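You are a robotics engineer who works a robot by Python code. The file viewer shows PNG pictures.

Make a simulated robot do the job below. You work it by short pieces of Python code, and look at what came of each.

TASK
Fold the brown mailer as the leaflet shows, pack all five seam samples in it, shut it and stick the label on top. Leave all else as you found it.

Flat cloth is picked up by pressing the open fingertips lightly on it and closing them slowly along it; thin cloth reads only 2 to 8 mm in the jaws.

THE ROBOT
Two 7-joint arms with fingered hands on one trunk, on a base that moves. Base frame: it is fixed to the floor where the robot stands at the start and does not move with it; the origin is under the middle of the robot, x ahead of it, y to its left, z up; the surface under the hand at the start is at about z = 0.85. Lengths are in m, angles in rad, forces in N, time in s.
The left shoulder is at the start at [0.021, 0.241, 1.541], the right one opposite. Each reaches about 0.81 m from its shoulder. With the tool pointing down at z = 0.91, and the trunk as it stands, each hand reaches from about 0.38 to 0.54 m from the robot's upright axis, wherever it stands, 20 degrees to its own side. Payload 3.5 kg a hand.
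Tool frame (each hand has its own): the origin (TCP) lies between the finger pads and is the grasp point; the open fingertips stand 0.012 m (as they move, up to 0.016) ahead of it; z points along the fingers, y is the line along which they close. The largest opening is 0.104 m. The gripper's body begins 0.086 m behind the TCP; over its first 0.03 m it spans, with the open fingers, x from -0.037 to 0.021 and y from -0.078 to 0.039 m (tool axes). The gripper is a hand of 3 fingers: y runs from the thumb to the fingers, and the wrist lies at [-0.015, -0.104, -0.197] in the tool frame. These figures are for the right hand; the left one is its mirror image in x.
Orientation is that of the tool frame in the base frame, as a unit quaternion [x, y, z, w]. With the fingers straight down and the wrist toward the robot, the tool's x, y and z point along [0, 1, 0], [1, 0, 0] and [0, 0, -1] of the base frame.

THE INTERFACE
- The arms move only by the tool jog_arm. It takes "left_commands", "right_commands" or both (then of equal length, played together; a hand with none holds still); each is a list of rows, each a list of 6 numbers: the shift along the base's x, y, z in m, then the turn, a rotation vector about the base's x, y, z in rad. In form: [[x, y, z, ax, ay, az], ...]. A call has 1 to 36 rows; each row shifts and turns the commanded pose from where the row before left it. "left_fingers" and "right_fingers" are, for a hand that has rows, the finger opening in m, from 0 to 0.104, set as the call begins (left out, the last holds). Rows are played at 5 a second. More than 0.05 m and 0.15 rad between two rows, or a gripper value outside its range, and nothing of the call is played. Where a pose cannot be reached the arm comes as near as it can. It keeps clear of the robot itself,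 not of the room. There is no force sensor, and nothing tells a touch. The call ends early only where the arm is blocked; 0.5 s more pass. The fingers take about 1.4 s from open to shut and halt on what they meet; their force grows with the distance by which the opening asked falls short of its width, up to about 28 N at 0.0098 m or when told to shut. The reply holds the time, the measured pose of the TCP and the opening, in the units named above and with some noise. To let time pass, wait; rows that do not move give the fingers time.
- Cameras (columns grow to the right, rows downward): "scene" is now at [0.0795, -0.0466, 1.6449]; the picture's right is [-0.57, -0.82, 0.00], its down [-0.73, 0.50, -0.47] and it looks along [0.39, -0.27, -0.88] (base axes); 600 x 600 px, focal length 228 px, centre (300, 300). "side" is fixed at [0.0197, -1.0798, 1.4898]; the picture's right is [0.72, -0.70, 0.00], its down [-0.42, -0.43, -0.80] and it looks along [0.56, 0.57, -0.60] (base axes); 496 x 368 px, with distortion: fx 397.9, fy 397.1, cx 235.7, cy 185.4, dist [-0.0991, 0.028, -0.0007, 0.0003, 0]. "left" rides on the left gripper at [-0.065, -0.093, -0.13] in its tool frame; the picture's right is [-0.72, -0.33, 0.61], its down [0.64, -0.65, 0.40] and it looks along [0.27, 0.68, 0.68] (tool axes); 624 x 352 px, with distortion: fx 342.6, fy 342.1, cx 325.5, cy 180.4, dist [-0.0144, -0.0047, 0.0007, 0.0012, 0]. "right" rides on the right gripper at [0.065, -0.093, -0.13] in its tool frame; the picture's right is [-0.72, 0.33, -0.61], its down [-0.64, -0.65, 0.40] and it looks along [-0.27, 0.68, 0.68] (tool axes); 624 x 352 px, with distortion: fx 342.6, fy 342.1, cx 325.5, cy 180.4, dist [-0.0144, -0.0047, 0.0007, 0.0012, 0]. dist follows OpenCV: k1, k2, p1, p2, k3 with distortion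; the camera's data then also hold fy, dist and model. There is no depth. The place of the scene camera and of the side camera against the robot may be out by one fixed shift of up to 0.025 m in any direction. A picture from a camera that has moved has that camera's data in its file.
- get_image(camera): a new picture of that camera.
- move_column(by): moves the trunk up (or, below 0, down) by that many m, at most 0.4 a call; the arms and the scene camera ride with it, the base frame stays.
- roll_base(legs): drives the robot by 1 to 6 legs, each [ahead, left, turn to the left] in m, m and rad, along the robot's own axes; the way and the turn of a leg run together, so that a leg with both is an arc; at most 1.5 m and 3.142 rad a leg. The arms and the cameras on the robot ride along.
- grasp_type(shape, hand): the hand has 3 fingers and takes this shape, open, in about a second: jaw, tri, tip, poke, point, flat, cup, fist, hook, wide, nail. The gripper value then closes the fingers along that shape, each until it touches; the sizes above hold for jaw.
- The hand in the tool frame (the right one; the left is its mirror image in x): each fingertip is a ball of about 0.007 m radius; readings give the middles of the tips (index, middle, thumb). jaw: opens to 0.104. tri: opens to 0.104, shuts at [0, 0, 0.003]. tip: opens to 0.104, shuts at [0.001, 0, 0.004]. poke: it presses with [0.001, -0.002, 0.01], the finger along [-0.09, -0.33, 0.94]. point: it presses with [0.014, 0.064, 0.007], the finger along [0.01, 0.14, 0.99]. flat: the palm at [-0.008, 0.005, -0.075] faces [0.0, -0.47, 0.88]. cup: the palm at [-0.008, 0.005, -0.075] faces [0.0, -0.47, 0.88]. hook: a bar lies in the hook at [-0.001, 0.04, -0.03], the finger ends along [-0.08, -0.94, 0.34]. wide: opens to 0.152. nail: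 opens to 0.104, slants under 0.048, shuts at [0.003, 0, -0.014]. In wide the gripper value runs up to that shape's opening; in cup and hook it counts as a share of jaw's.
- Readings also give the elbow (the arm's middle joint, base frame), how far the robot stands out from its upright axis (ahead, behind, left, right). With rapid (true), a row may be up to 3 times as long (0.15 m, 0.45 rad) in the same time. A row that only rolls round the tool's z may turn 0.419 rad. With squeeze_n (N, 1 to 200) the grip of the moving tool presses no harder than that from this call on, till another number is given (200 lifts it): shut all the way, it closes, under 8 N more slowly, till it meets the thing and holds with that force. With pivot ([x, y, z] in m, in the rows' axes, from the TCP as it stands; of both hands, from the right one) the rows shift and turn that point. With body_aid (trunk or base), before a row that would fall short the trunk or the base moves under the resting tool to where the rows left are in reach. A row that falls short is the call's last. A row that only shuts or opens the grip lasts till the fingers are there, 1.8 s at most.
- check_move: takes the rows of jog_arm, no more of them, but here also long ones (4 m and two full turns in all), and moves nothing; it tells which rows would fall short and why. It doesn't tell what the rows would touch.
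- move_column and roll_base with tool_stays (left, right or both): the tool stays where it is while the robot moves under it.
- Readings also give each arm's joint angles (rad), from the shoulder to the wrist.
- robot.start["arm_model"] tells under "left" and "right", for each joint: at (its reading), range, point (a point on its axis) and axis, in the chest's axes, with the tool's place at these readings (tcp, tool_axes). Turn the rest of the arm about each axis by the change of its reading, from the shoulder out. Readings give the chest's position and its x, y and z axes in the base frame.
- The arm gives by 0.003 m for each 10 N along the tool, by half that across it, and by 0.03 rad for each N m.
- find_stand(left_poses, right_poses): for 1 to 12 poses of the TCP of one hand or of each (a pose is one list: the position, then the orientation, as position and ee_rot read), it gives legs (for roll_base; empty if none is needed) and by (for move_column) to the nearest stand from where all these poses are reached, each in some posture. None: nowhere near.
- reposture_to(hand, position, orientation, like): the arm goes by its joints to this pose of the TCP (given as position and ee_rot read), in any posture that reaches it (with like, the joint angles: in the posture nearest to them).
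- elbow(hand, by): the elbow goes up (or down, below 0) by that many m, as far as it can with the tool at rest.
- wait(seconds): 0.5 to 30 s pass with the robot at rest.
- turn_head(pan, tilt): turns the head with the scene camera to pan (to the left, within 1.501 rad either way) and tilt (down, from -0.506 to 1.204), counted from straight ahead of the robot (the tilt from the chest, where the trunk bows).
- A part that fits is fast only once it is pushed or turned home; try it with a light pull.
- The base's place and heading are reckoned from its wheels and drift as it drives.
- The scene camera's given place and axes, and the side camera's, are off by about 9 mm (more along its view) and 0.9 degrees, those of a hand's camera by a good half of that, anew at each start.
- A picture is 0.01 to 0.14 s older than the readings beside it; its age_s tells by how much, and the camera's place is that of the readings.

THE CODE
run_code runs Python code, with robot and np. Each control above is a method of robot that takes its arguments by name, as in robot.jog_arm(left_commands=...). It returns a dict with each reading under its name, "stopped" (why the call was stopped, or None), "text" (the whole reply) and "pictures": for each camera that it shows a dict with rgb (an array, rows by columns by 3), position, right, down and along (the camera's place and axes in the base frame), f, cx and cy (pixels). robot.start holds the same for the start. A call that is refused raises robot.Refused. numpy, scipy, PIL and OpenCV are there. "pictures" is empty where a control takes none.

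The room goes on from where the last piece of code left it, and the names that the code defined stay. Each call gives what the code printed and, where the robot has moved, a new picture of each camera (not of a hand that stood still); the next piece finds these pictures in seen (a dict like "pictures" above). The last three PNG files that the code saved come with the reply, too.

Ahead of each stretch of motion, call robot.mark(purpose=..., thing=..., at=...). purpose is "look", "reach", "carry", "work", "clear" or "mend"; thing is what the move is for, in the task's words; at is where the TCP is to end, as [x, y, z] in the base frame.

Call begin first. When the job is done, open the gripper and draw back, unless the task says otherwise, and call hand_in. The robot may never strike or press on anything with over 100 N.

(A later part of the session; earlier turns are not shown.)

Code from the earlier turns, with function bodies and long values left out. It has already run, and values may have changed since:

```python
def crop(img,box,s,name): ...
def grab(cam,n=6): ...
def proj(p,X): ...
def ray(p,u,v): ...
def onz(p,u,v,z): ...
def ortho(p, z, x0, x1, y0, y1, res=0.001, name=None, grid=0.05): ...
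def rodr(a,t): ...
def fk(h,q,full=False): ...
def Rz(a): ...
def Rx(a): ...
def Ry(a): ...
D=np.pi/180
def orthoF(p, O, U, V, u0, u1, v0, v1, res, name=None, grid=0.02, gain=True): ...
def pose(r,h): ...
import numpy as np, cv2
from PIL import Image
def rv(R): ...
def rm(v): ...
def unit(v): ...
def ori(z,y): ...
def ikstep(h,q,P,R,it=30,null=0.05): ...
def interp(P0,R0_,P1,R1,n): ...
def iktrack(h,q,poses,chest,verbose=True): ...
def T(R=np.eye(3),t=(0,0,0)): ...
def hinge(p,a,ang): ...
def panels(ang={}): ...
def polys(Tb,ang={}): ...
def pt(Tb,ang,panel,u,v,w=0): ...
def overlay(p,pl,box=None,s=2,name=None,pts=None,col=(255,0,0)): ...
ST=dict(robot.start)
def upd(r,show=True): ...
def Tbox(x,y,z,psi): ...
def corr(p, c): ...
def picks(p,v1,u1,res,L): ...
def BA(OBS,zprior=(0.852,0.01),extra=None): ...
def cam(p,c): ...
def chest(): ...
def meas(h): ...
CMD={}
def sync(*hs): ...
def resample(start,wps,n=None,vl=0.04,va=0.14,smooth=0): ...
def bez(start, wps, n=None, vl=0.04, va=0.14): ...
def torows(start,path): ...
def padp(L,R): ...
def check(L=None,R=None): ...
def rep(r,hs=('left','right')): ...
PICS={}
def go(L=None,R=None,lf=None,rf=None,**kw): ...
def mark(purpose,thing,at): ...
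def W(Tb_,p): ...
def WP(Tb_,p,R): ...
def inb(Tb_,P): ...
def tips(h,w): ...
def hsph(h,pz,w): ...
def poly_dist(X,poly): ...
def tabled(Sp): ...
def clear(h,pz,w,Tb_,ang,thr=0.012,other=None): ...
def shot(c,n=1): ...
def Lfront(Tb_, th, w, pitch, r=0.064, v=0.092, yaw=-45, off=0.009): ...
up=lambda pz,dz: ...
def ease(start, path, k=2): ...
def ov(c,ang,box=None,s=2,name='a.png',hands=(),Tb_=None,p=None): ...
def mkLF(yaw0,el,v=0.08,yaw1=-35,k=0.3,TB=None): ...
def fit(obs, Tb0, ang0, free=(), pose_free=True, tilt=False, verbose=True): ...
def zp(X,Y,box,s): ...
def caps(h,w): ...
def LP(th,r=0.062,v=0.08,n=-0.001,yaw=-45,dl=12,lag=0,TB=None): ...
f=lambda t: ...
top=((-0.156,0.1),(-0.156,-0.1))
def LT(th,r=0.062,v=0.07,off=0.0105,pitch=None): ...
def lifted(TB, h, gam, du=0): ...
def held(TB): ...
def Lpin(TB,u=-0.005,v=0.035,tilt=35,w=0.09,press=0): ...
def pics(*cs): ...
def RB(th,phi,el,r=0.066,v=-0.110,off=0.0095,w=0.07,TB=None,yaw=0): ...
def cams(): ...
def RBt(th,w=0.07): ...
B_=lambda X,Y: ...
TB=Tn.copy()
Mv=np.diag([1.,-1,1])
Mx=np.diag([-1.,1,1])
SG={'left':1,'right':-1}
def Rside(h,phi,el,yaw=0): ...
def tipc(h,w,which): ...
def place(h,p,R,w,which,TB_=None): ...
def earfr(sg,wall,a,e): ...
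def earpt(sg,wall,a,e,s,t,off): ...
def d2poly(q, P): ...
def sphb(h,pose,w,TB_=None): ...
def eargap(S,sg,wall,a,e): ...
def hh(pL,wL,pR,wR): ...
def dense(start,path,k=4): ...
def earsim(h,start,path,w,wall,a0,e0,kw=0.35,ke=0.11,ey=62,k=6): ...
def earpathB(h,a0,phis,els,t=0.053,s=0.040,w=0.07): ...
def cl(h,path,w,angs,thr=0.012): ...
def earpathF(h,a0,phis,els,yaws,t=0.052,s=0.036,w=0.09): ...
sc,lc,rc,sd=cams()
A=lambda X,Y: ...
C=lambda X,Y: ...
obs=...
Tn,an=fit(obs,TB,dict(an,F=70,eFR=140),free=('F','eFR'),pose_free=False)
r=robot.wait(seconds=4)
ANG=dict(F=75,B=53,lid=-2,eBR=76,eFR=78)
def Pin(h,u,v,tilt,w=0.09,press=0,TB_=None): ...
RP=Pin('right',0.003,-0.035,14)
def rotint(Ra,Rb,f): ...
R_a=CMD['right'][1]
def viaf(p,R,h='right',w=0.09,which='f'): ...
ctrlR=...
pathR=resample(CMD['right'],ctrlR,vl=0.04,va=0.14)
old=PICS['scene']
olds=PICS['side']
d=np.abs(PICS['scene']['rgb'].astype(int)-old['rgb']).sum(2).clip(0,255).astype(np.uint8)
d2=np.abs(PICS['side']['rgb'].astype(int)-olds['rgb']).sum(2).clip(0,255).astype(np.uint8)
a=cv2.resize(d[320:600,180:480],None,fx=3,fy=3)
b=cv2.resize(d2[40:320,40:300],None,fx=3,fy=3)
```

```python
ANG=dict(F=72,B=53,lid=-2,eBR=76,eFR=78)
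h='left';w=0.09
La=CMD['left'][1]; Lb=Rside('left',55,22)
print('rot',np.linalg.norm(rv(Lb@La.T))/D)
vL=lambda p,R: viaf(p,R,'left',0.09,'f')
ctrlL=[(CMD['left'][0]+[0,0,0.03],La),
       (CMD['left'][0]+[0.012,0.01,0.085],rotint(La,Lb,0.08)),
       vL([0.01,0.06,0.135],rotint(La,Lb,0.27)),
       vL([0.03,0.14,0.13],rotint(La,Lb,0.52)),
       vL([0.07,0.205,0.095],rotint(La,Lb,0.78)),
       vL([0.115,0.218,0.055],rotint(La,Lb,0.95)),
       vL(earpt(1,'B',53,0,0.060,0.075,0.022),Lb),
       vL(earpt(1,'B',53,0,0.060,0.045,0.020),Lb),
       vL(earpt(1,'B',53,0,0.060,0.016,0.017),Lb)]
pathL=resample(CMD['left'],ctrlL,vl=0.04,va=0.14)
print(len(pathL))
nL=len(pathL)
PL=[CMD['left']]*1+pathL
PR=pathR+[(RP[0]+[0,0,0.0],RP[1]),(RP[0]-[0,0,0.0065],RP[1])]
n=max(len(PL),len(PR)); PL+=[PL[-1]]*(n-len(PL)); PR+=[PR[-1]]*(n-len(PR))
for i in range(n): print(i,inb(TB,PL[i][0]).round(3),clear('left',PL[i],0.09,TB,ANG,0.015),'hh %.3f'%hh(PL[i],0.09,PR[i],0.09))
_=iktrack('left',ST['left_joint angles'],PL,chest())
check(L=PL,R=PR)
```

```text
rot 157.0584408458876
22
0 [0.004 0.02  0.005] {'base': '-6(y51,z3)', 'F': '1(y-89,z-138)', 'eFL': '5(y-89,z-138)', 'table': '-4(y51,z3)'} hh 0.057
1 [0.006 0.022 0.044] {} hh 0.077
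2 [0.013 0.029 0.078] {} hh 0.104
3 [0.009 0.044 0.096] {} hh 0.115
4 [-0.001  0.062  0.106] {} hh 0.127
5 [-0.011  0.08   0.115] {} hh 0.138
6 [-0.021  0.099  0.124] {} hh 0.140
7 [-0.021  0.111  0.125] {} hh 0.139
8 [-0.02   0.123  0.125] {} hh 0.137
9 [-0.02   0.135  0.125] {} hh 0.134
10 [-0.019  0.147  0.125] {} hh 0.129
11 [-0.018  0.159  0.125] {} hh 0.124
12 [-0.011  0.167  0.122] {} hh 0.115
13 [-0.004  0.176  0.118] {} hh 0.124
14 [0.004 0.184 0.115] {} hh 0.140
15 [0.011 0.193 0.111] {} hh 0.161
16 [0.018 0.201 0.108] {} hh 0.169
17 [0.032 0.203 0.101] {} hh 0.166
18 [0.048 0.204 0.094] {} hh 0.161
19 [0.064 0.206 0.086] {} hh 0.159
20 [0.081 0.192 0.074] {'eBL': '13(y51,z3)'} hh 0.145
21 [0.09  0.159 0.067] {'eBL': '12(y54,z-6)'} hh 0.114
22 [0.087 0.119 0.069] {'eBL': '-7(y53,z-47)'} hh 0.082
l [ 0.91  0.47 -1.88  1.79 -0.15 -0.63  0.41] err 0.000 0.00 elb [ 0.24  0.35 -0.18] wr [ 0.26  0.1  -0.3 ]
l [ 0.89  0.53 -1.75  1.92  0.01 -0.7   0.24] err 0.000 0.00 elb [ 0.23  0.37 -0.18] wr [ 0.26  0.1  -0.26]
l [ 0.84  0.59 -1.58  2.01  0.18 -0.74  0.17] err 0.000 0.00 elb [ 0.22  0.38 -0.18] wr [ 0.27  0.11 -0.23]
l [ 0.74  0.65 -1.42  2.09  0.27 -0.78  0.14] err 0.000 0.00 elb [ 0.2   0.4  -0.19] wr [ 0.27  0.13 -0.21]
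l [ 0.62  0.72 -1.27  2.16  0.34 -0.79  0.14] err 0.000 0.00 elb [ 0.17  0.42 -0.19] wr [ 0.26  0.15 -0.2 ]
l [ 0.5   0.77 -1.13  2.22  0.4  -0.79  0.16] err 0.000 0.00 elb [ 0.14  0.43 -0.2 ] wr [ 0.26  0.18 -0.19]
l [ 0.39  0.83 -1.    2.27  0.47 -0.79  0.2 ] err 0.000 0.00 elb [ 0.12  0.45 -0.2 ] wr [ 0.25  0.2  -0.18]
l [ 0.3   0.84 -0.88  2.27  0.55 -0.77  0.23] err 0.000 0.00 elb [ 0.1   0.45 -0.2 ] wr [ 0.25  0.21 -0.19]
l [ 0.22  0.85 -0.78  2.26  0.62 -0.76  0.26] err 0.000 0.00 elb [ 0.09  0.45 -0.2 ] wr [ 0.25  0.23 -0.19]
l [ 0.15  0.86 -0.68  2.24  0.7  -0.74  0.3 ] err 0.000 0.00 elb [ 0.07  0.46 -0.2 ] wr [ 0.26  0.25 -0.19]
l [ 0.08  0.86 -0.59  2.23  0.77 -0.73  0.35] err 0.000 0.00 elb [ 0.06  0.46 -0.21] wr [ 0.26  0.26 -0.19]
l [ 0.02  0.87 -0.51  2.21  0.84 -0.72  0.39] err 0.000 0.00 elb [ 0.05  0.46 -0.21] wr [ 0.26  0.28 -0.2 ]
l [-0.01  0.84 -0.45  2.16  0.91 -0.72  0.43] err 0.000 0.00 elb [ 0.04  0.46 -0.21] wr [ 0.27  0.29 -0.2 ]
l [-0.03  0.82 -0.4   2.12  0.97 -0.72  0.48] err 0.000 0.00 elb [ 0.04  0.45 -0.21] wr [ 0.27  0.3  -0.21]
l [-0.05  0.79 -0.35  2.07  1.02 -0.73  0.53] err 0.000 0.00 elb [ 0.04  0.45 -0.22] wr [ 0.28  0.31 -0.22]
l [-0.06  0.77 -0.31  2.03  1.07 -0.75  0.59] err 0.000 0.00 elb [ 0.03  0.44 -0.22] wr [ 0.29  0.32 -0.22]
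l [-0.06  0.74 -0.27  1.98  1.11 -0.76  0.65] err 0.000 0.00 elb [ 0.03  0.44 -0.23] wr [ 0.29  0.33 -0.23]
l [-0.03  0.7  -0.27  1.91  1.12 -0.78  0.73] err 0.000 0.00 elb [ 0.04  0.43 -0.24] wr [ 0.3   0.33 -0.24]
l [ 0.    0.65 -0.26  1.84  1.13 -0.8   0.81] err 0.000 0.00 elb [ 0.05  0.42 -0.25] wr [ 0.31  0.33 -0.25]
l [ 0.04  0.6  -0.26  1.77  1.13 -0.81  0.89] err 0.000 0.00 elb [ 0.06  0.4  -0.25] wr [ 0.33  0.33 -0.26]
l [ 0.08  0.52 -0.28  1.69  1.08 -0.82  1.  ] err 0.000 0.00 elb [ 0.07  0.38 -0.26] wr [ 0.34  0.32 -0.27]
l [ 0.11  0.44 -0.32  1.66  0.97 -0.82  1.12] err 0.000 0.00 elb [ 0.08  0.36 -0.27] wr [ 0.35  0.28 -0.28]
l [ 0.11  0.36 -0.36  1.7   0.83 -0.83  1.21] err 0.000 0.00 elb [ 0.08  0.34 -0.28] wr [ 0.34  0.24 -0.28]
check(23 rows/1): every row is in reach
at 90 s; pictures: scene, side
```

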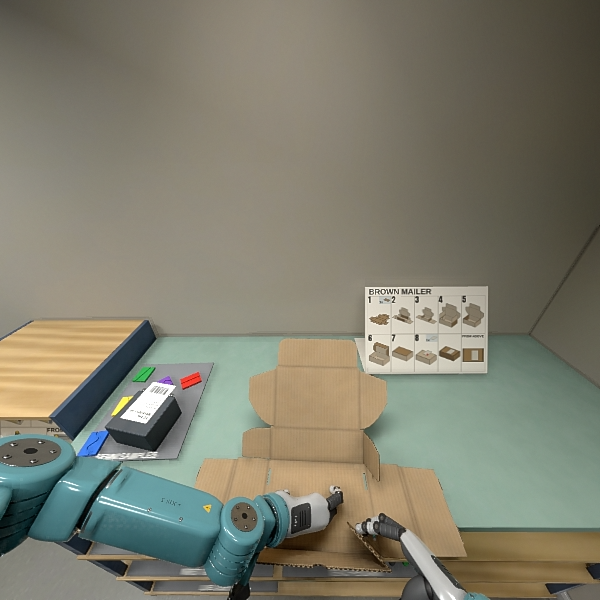

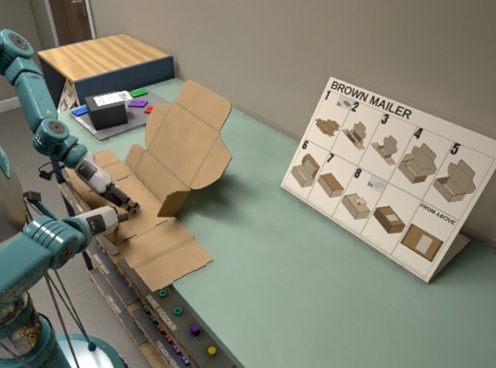

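```python
Lb=Rside('left',55,16,10)
ctrlL=[(CMD['left'][0]+[0,0,0.03],La),
       (CMD['left'][0]+[0.012,0.01,0.085],rotint(La,Lb,0.08)),
       vL([0.01,0.06,0.135],rotint(La,Lb,0.27)),
       vL([0.03,0.14,0.13],rotint(La,Lb,0.52)),
       vL([0.07,0.205,0.098],rotint(La,Lb,0.78)),
       vL([0.115,0.220,0.058],rotint(La,Lb,0.95)),
       vL(earpt(1,'B',53,0,0.063,0.078,0.023),Lb),
       vL(earpt(1,'B',53,0,0.063,0.048,0.021),Lb),
       vL(earpt(1,'B',53,0,0.063,0.020,0.019),Lb)]
pathL=resample(CMD['left'],ctrlL,vl=0.04,va=0.145)
PL=[CMD['left']]*2+pathL
PR=pathR[:-1]+[(RP[0]+[0,0,0.025],RP[1]),(RP[0]+[0,0,0.006],RP[1]),(RP[0]+[0,0,-0.002],RP[1]),(RP[0]-[0,0,0.006],RP[1])]
n=max(len(PL),len(PR)); PL+=[PL[-1]]*(n-len(PL)); PR+=[PR[-1]]*(n-len(PR))
bad=False
for i in range(2,n):
    c=clear('left',PL[i],0.09,TB,ANG,0.015); d=hh(PL[i],0.09,PR[i],0.09)
    if c or d<0.05: print(i,c,'hh %.3f'%d)
    bad|=any(int(v.split('(')[0])<2 for v in c.values())
print(n,bad)
if not bad and check(L=PL,R=PR):
    mark('reach','left back ear of the mailer (right hand takes over the hold on the floor)',PL[-1][0])
    go(L=PL,R=PR,lf=0.09,rf=0.09)
    pics(); ov('scene',ANG,(180,330,480,600),4,'a.png',hands=('left','right'),Tb_=TB)
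    ov('side',ANG,(40,60,300,300),4,'b.png',Tb_=TB)
```

```text
21 {'eBL': '14(y51,z3)'} hh 0.137
22 {'eBL': '4(y47,z-56)'} hh 0.103
23 False
check(23 rows/1): every row is in reach
 l P [ 0.4497 -0.2332  0.9217] err mm [-0.5 -1.5 -1.4] rot [ 0.001  0.001 -0.003] w 0.0902 q [ 1.2   0.75 -2.08  1.5   0.95  0.2   2.12] 
    tips [[-0.0062, 0.0517, 0.0042], [0.0116, 0.0528, 0.004], [0.0009, -0.0524, 0.0027]]
 r P [ 0.3462 -0.3885  0.8631] err mm [ 0.8 -0.7  5. ] rot [ 0.003 -0.006  0.002] w 0.0893 q [ 0.49  0.62 -1.12  1.82  0.84 -0.78 -0.65] 
    tips [[0.0062, 0.0525, 0.0041], [-0.012, 0.0526, 0.0042], [-0.0002, -0.054, 0.0032]]
 t 96.0 chest z 1.3364 stopped None {"left joints allow a turn about the tool's z of": [1.396, -0.349], "right joints allow a turn about the tool's z of": [1.396, -3.665]}
at 96 s; pictures: scene, right, left, side, a.png, b.png
```

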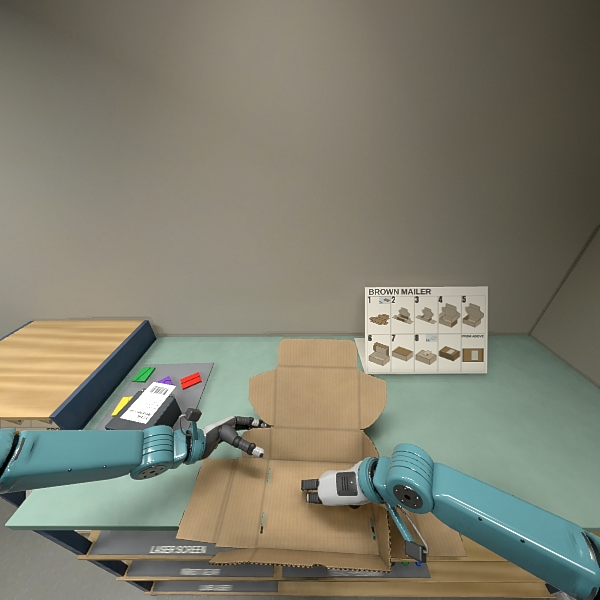

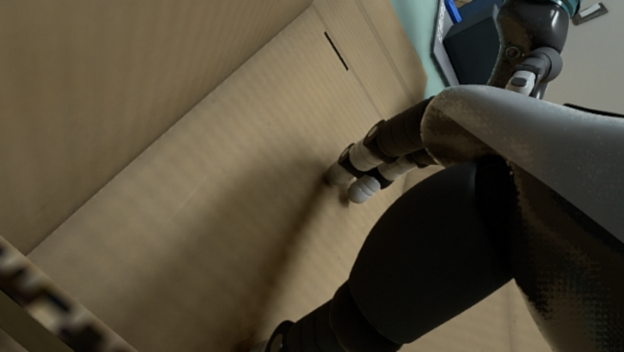

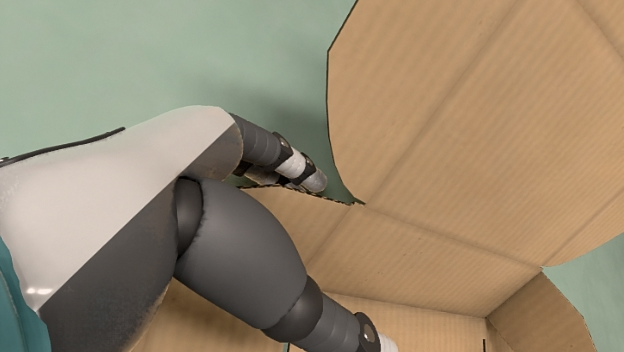

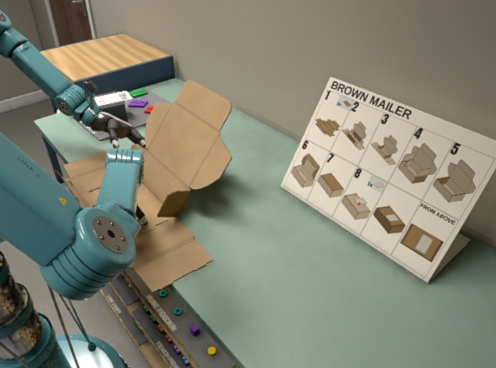

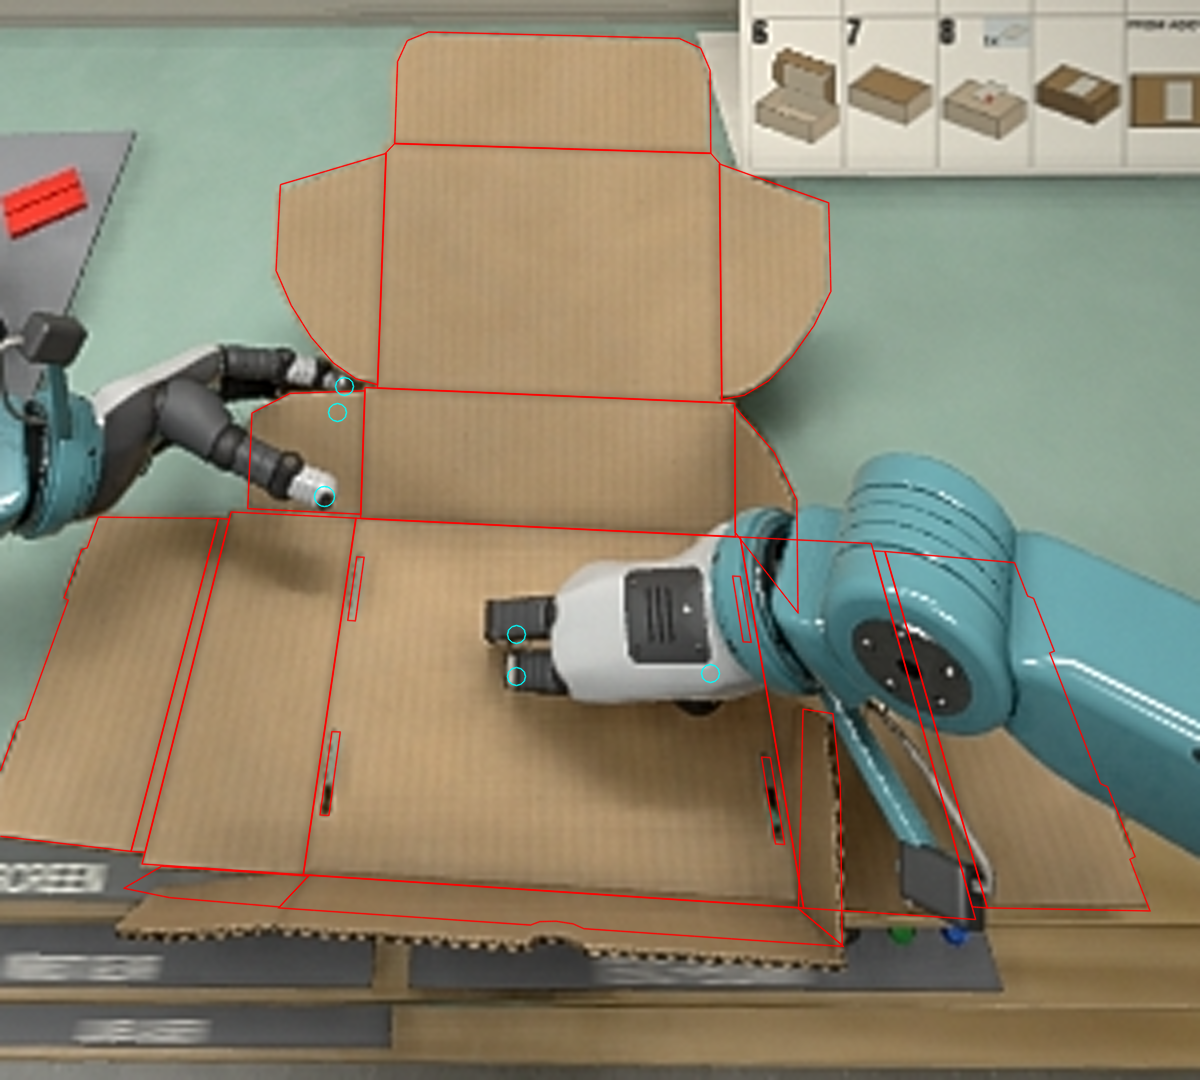

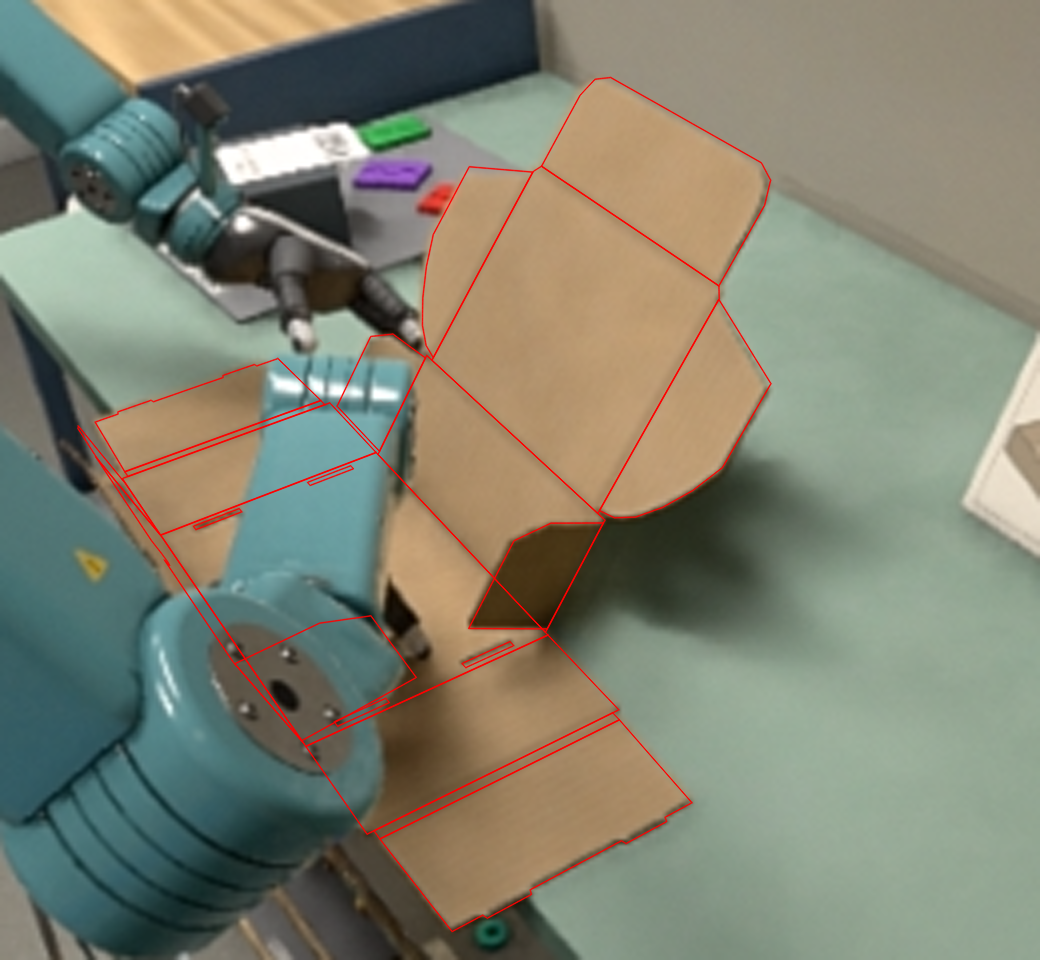

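```python
ANG=dict(F=67,B=53,lid=-2,eBR=76,eFR=79,eFL=-3)
h='left';w=0.09
spec=[(62,3,0.063,0.014,0.013,56,16,10),(74,7,0.062,0.012,0.012,57,16,9),(86,11,0.060,0.014,0.012,58,17,8),(85,20,0.055,0.032,0.012,59,18,6),(80,32,0.049,0.047,0.013,60,20,4),(78,48,0.045,0.052,0.013,61,22,2)]
wps=[place(h,earpt(1,'B',a,e,s,t,off),Rside(h,phi,el,yw),w,'f') for a,e,s,t,off,phi,el,yw in spec]
sim=earsim(h,CMD[h],wps,w,'B',62,0)
for pz,(a,e,g) in zip(wps,sim):
    print(a,e,'sph',g[1],np.round(g[2],3),clear(h,pz,w,TB,dict(ANG,B=a,eBL=e)),'hh %.3f'%hh(pz,w,meas('right'),0.09))
if check(L=wps):
    mark('work','back wall and left back ear of the mailer',wps[-1][0]); go(L=wps)
    pics(); ov('scene',dict(ANG,B=76,eBL=50),(180,330,480,600),4,'a.png',hands=('left',),Tb_=TB)
    ov('side',dict(ANG,B=76,eBL=50),(40,40,300,300),4,'b.png',Tb_=TB)
```

```text
62.0 0 sph 38 [0.055 0.018] {'B': '10(y51,z3)', 'eBL': '4(y51,z3)', 'dL': '11(y51,z3)'} hh 0.107
73.0 8.5 sph 38 [0.054 0.015] {'B': '8(y51,z3)', 'eBL': '2(y51,z3)', 'dL': '11(y51,z3)'} hh 0.105
83.0 22.0 sph 38 [0.053 0.017] {'B': '9(y51,z3)', 'eBL': '2(y51,z3)'} hh 0.106
73.0 33.5 sph 38 [0.046 0.038] {'eBL': '2(y51,z3)'} hh 0.117
71.0 35.5 sph 18 [0.054 0.047] {'eBL': '2(y51,z3)'} hh 0.123
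72.0 48.5 sph 18 [0.05  0.052] {'eBL': '2(y51,z3)'} hh 0.120
check(6 rows/1): every row is in reach
 l P [ 0.3782 -0.2002  0.9282] err mm [ 0.7 -0.4 -1.4] rot [ 0.003 -0.001  0.002] w 0.0899 q [ 0.64  1.02 -1.42  1.84  0.85 -0.11  1.74] 
    tips [[-0.0062, 0.0517, 0.0042], [0.0116, 0.0528, 0.004], [0.0009, -0.0524, 0.0027]]
 t 98.6 chest z 1.3367 stopped None {"left joints allow a turn about the tool's z of": [2.094, -2.967]}
at 99 s; pictures: scene, right, left, side, a.png, b.png
```

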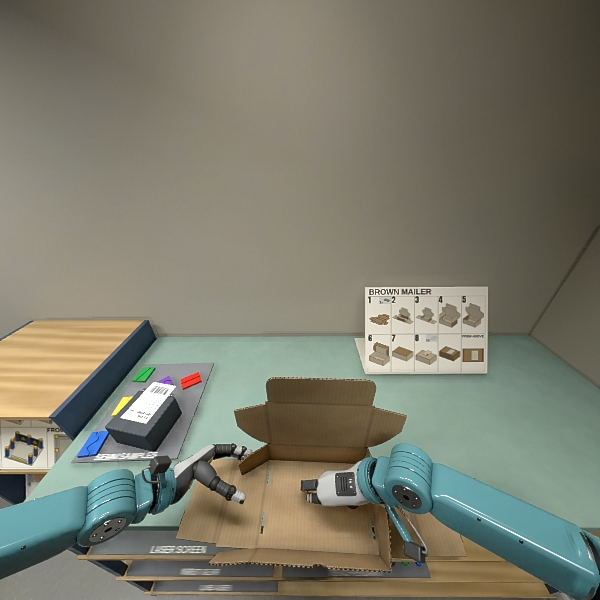

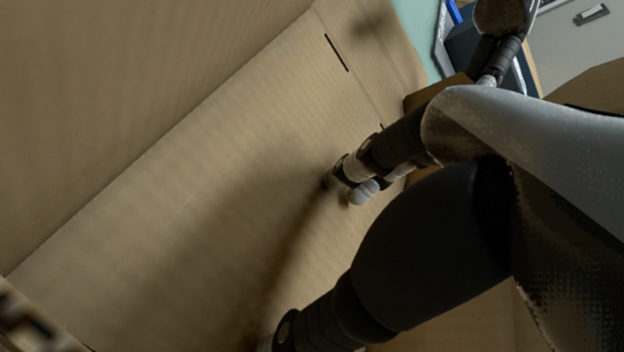

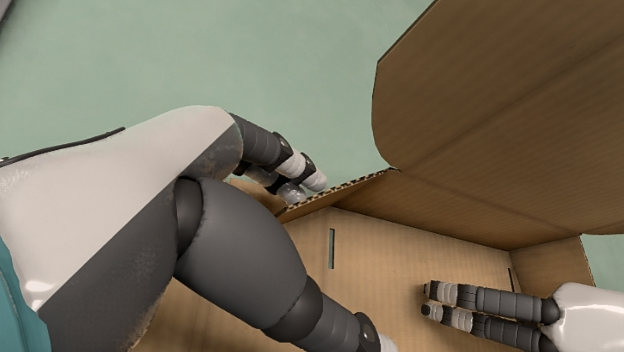

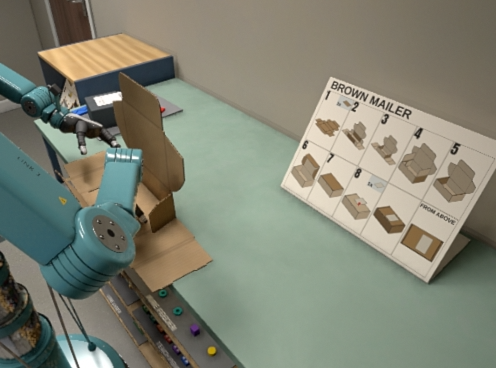

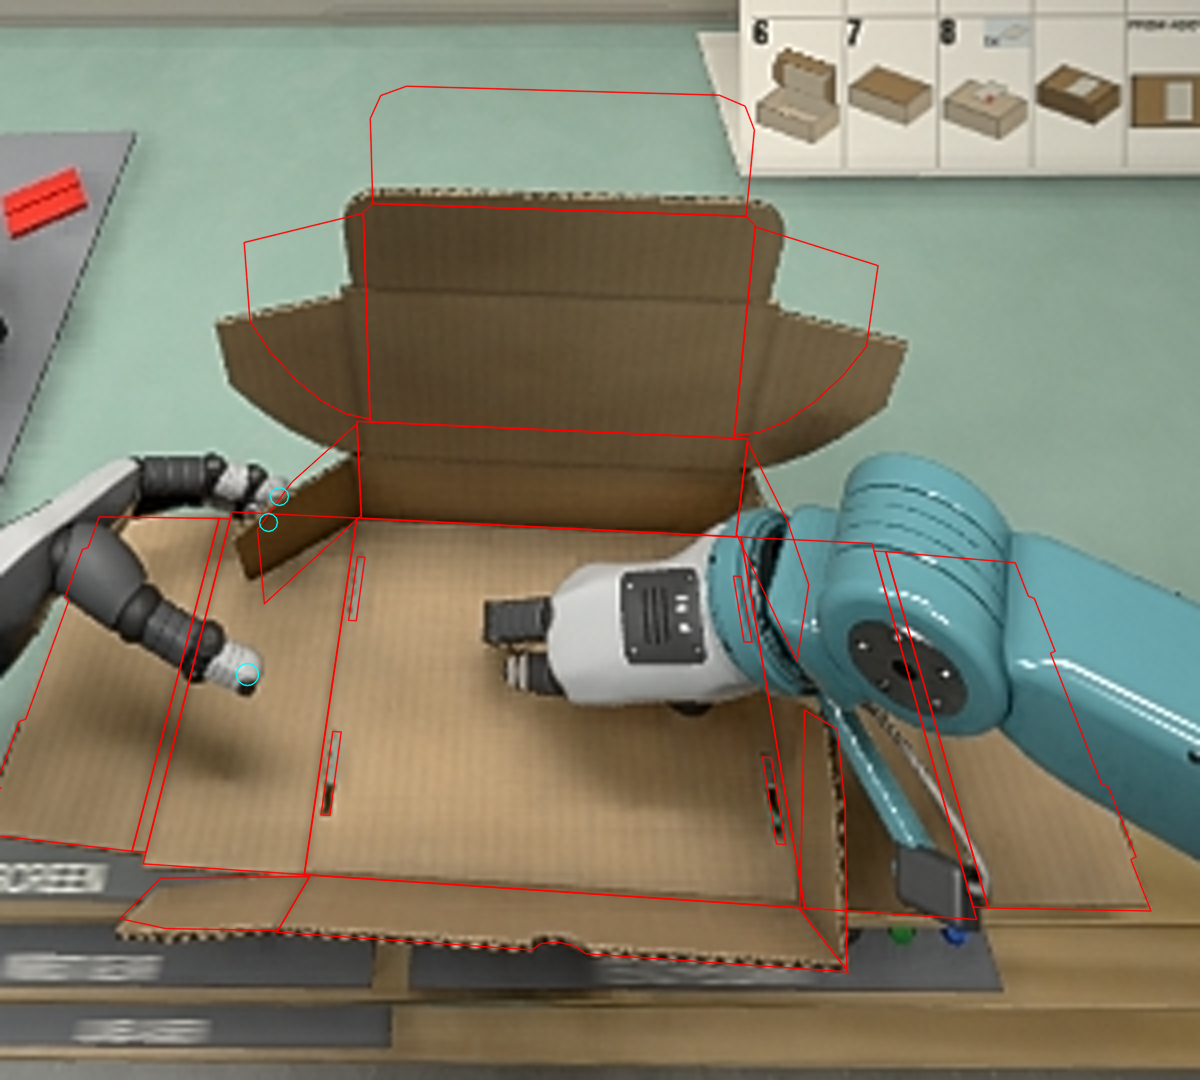

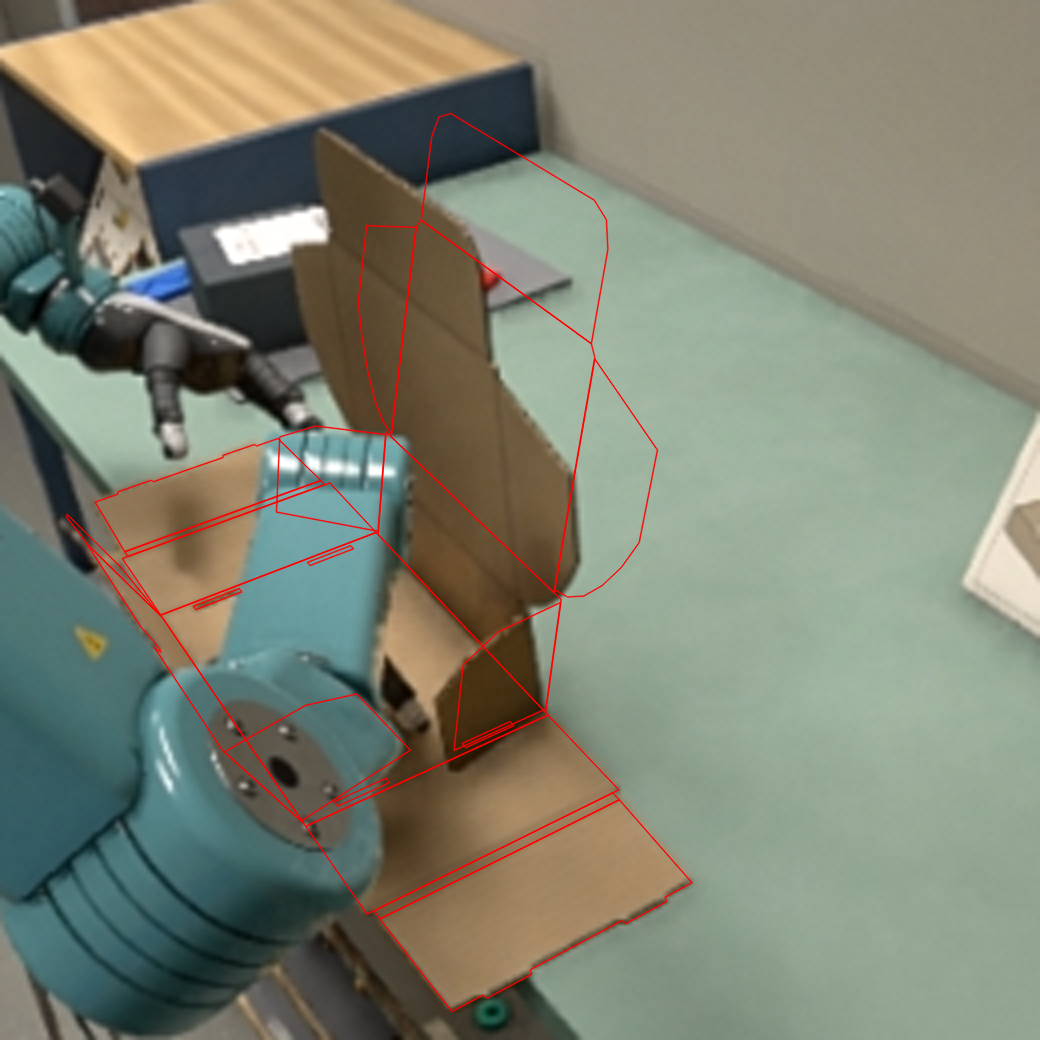

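```python
sc,lc,rc,sd=cams()
A=lambda X,Y: zp(X,Y,(180,330),4); C=lambda X,Y: zp(X,Y,(40,40),4)
obs=[(sc,A(247,579),'eBL',(0.08,0.1885)),(sc,A(233,543),'eBL',(0.1375,0.1885)),(sc,A(352,455),'B',(0.156,0.1165)),(sc,A(350,286),'lid',(0.3075,0.103)),(sc,A(216,322),'dL',(0.279,0.1775)),(sc,A(908,342),'dR',(0.279,-0.1775)),(sc,A(775,300),'lid',(0.3075,-0.103)),(sc,A(372,190),'tuck',(0.3805,0.083)),
(sd,C(450,772),'eBR',(0.08,-0.1885)),(sd,C(436,692),'eBR',(0.1375,-0.1885)),(sd,C(527,612),'B',(0.156,-0.1165)),(sd,C(573,472),'dR',(0.279,-0.1775)),(sd,C(293,247),'dL',(0.279,0.1775)),
(lc,(395,169),'B',(0.156,0.1165)),(lc,(330,207),'base',(0.0775,0.1165)),(lc,(581,236),'eBR',(0.1505,-0.1645)),(lc,(378,62),'dL',(0.225,0.1775))]
Tn,an=fit(obs[:13],TB,dict(ANG,B=93,eBL=35,lid=3),free=('B','eBR','lid','eBL','tuck'),pose_free=False)
ov('left',an,(0,0,624,352),2,'a.png',hands=('left',),Tb_=TB)
print(inb(TB,meas('left')[0]+meas('left')[1]@tipc('left',0.09,'f')))
print(clear('right',meas('right'),0.09,TB,an,0.04))
```

```text
pos [ 0.3447 -0.3529  0.8525] yaw -7.3 tilt [0. 0. 1.] {'B': 91.2, 'eBR': 79.2, 'lid': -3.1, 'eBL': 31.9, 'tuck': 3.3} res [1.  1.1 0.4 1.  1.3 1.4 1.1 3.1 0.2 1.5 0.8 0.6 2.8]
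[0.05833533 0.16084551 0.04882431]
{'base': '0(y51,z3)', 'F': '35(y-99,z-137)', 'eBR': '35(y-52,z-16)', 'eFR': '28(y-95,z-137)', 'sR': '27(y-52,z2)', 'table': '3(y51,z3)'}
at 99 s; pictures: a.png
```

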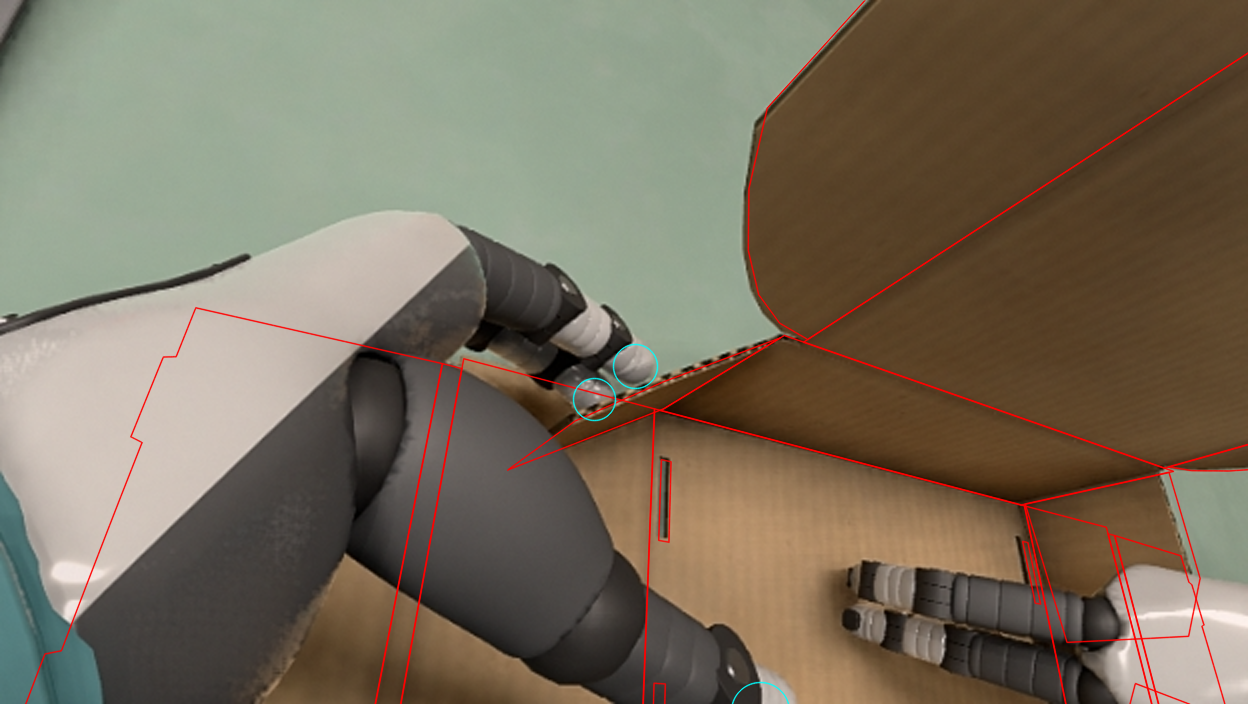

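```python
ANG.update(B=88,eBR=78)
spec=[(89,55,0.045,0.052,0.013,62,24,1),(88,80,0.040,0.053,0.013,62,26,0),(87,105,0.034,0.053,0.013,62,28,0),(86,125,0.029,0.053,0.013,62,30,0),(85,139,0.026,0.053,0.013,62,32,0),(84,146,0.025,0.053,0.013,62,33,0)]
wps=[place(h,earpt(1,'B',a,e,s,t,off),Rside(h,phi,el,yw),w,'f') for a,e,s,t,off,phi,el,yw in spec]
for pz,sp in zip(wps,spec):
    print(clear(h,pz,w,TB,dict(ANG,B=sp[0],eBL=sp[1])),'hh %.3f'%hh(pz,w,meas('right'),0.09))
if check(L=wps):
    mark('work','left back ear of the mailer',wps[-1][0]); go(L=wps)
    pics(); ov('scene',dict(ANG,B=84,eBL=146),(180,330,480,600),4,'a.png',hands=('left',),Tb_=TB)
    ov('left',dict(ANG,B=84,eBL=146),(0,0,624,352),2,'b.png',hands=('left',),Tb_=TB)
```

```text
{'eBL': '5(y51,z3)'} hh 0.114
{'eBL': '3(y51,z3)'} hh 0.095
{'eBL': '1(y51,z3)'} hh 0.071
{'eBL': '1(y51,z3)'} hh 0.054
{'eBL': '0(y51,z3)'} hh 0.044
{'eBL': '1(y51,z3)'} hh 0.037
check(6 rows/1): every row is in reach
 l P [ 0.3465 -0.284   0.9051] err mm [-2.1  0.1 -1. ] rot [ 0.001 -0.002  0.   ] w 0.0917 q [ 0.26  0.7  -1.02  1.96  0.31 -0.65  1.87] 
    tips [[-0.0061, 0.0514, 0.0049], [0.0116, 0.0528, 0.004], [0.0009, -0.0524, 0.0027]]
 t 100.3 chest z 1.3355 stopped None {"left joints allow a turn about the tool's z of": [6.109, -2.269]}
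at 100 s; pictures: scene, left, side, a.png, b.png
```

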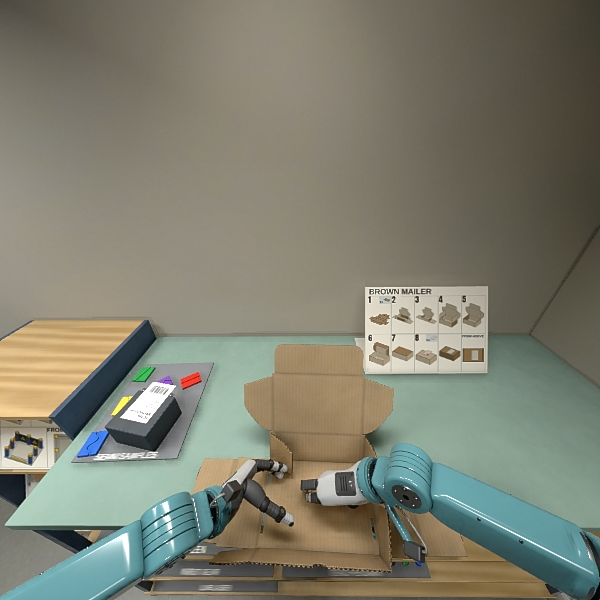

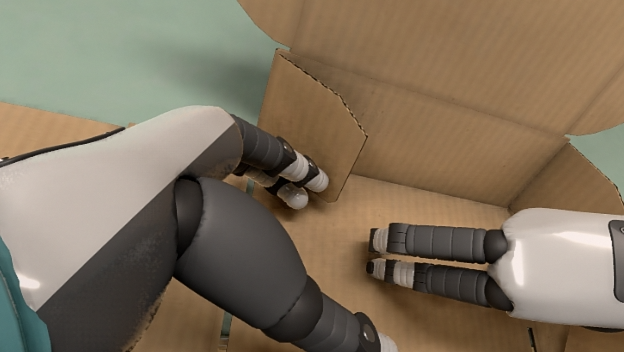

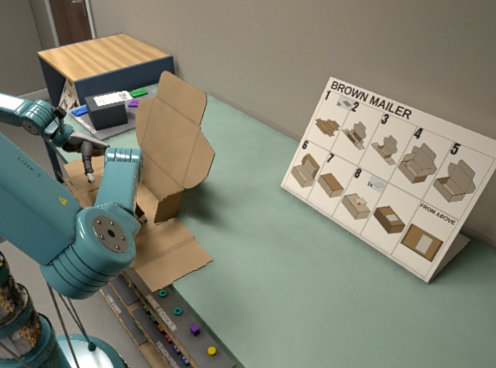

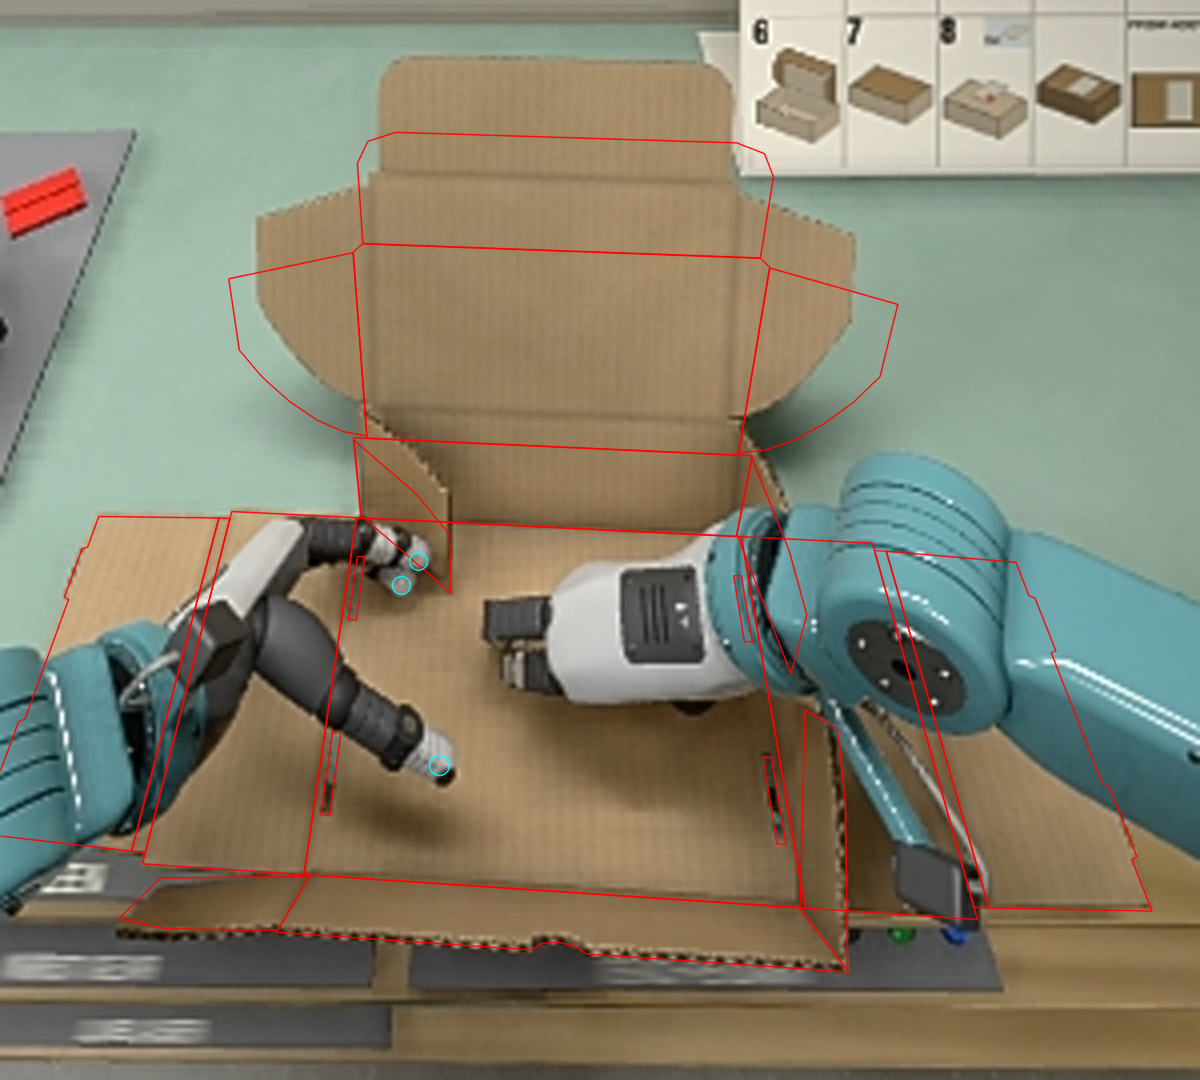

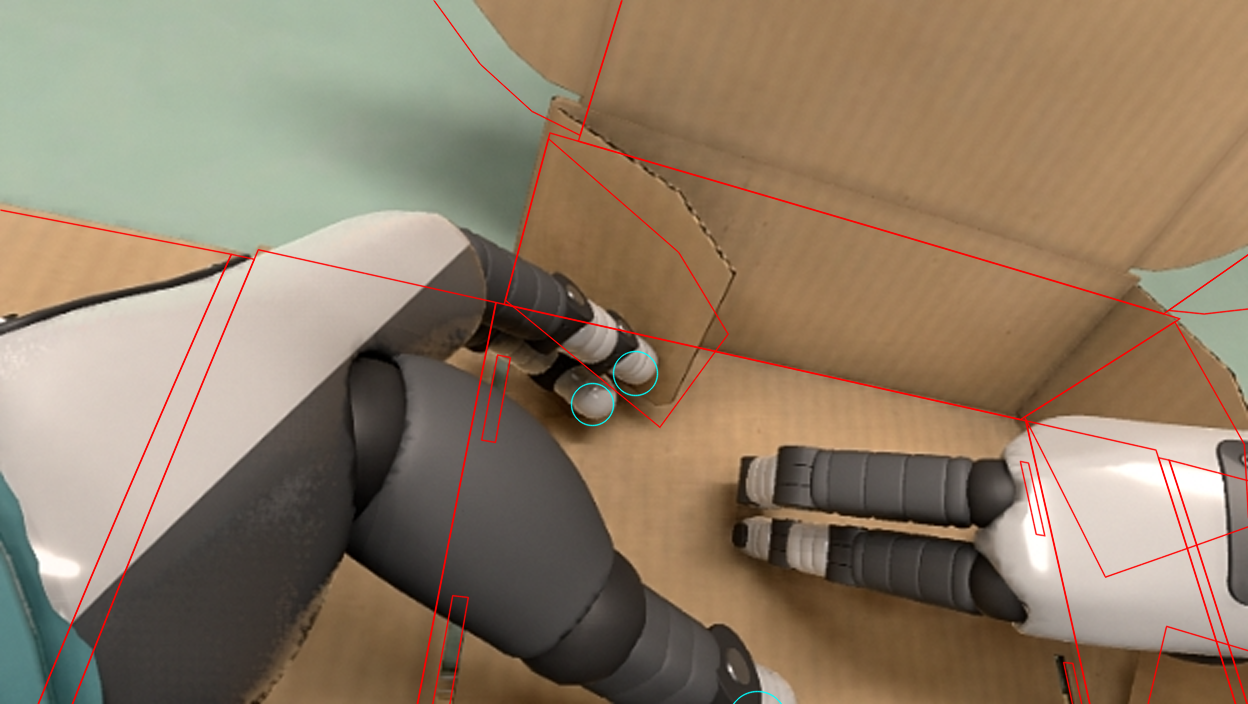

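```python
sc,lc,rc,sd=cams()
Z=lambda X,Y: zp(X,Y,(0,0),2)
obs=[(lc,Z(736,272),'eBL',(0.1375,0.1885)),(lc,Z(680,190),'eBL',(0.1505,0.1645)),(lc,Z(668,405),'eBL',(0.08,0.1885)),(lc,Z(553,97),'B',(0.156,0.1165)),(lc,Z(1140,287),'B',(0.156,-0.1165)),(sc,A(447,490),'eBL',(0.1375,0.1885)),(sc,A(378,172),'lid',(0.3075,0.103)),(sc,A(855,236),'dR',(0.279,-0.1775)),(sc,A(117,932),'eFL',(-0.1375,0.1885)),(sc,A(846,968),'F',(-0.156,-0.1165))]
Tn,an=fit(obs,TB,dict(ANG,B=68,eBL=140),free=('B','lid','eBL','eFL','F'),pose_free=False)
ANG.update(B=68,eBL=72,F=67,eFL=-5)
h='left';w=0.09
ctrl=[place(h,earpt(1,'B',70,108,0.026,0.055,0.016),Rside(h,62,32),w,'f'),
      place(h,[0.025,0.16,0.055],Rside(h,62,31,-3),w,'f'),
      place(h,[-0.04,0.198,0.072],Rside(h,63,30,-6),w,'f'),
      place(h,[-0.095,0.214,0.068],Rside(h,64,29,-9),w,'f'),
      place(h,[-0.132,0.200,0.052],Rside(h,65,28,-11),w,'f'),
      place(h,[-0.123,0.170,0.036],Rside(h,66,28,-12),w,'f')]
app=resample(CMD[h],ctrl,vl=0.036)
spec=[(78,15,0.042,0.050,0.014,67,28,-11),(85,45,0.040,0.052,0.014,68,29,-9),(85,78,0.035,0.052,0.014,69,30,-6),(82,105,0.029,0.052,0.014,70,31,-3),(79,125,0.024,0.052,0.014,71,32,-1),(77,139,0.021,0.052,0.014,72,33,0),(76,145,0.020,0.052,0.014,72,33,1)]
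sw=[place(h,earpt(1,'F',a,e,s,t,off),Rside(h,phi,el,yw),w,'f') for a,e,s,t,off,phi,el,yw in spec]
cl(h,dense(CMD[h],app,2),w,ANG)
for pz,sp in zip(sw,spec):
    print(clear(h,pz,w,TB,dict(ANG,F=sp[0],eFL=sp[1])),'hh %.3f'%hh(pz,w,meas('right'),0.09))
print(clear('right',meas('right'),0.09,TB,dict(ANG,F=92),0.03))
check(L=app+sw)
crop(PICS['scene']['rgb'],(0,480,260,600),5,'a.png')
```

```text
pos [ 0.3447 -0.3529  0.8525] yaw -7.3 tilt [0. 0. 1.] {'B': 68.4, 'lid': -2.8, 'eBL': 144.9, 'eFL': -6.8, 'F': 67.8} res [1.2 1.2 1.8 1.3 6.  1.1 0.8 1.3 0.  0.5]
0 [-0.008  0.084  0.06 ] {'eBL': '-7(y59,z-33)'} hh 0.056
1 [-0.011  0.098  0.066] {'eBL': '-7(y53,z-33)'} hh 0.070
2 [-0.014  0.114  0.071] {'eBL': '-7(y55,z-11)'} hh 0.085
3 [-0.016  0.13   0.075] {'eBL': '-6(y51,z3)'} hh 0.100
4 [-0.024  0.142  0.079] {'eBL': '5(y51,z3)'} hh 0.112
5 [-0.031  0.154  0.083] {} hh 0.124
6 [-0.045  0.162  0.087] {} hh 0.132
7 [-0.059  0.17   0.09 ] {} hh 0.142
8 [-0.074  0.177  0.093] {} hh 0.152
9 [-0.088  0.185  0.096] {} hh 0.164
10 [-0.104  0.189  0.095] {} hh 0.173
11 [-0.12   0.193  0.093] {} hh 0.183
12 [-0.135  0.194  0.09 ] {} hh 0.188
13 [-0.15   0.194  0.087] {} hh 0.194
14 [-0.162  0.187  0.08 ] {'eFL': '11(y51,z3)'} hh 0.193
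15 [-0.175  0.181  0.074] {} hh 0.194
16 [-0.171  0.167  0.066] {'eFL': '8(y53,z-1)'} hh 0.180
17 [-0.167  0.153  0.059] {'eFL': '4(y54,z-16)'} hh 0.166
{'eFL': '1(y51,z3)'} hh 0.144
{'eFL': '1(y51,z3)'} hh 0.128
{'eFL': '2(y51,z3)'} hh 0.100
{'eFL': '4(y51,z3)'} hh 0.075
{'eFL': '6(y51,z3)'} hh 0.059
{'eFL': '6(y51,z3)'} hh 0.050
{'eFL': '6(y51,z3)'} hh 0.047
{'base': '0(y51,z3)', 'sR': '27(y-52,z2)', 'table': '3(y51,z3)'}
check(16 rows/1): every row is in reach
at 100 s; pictures: scene, side, a.png
```

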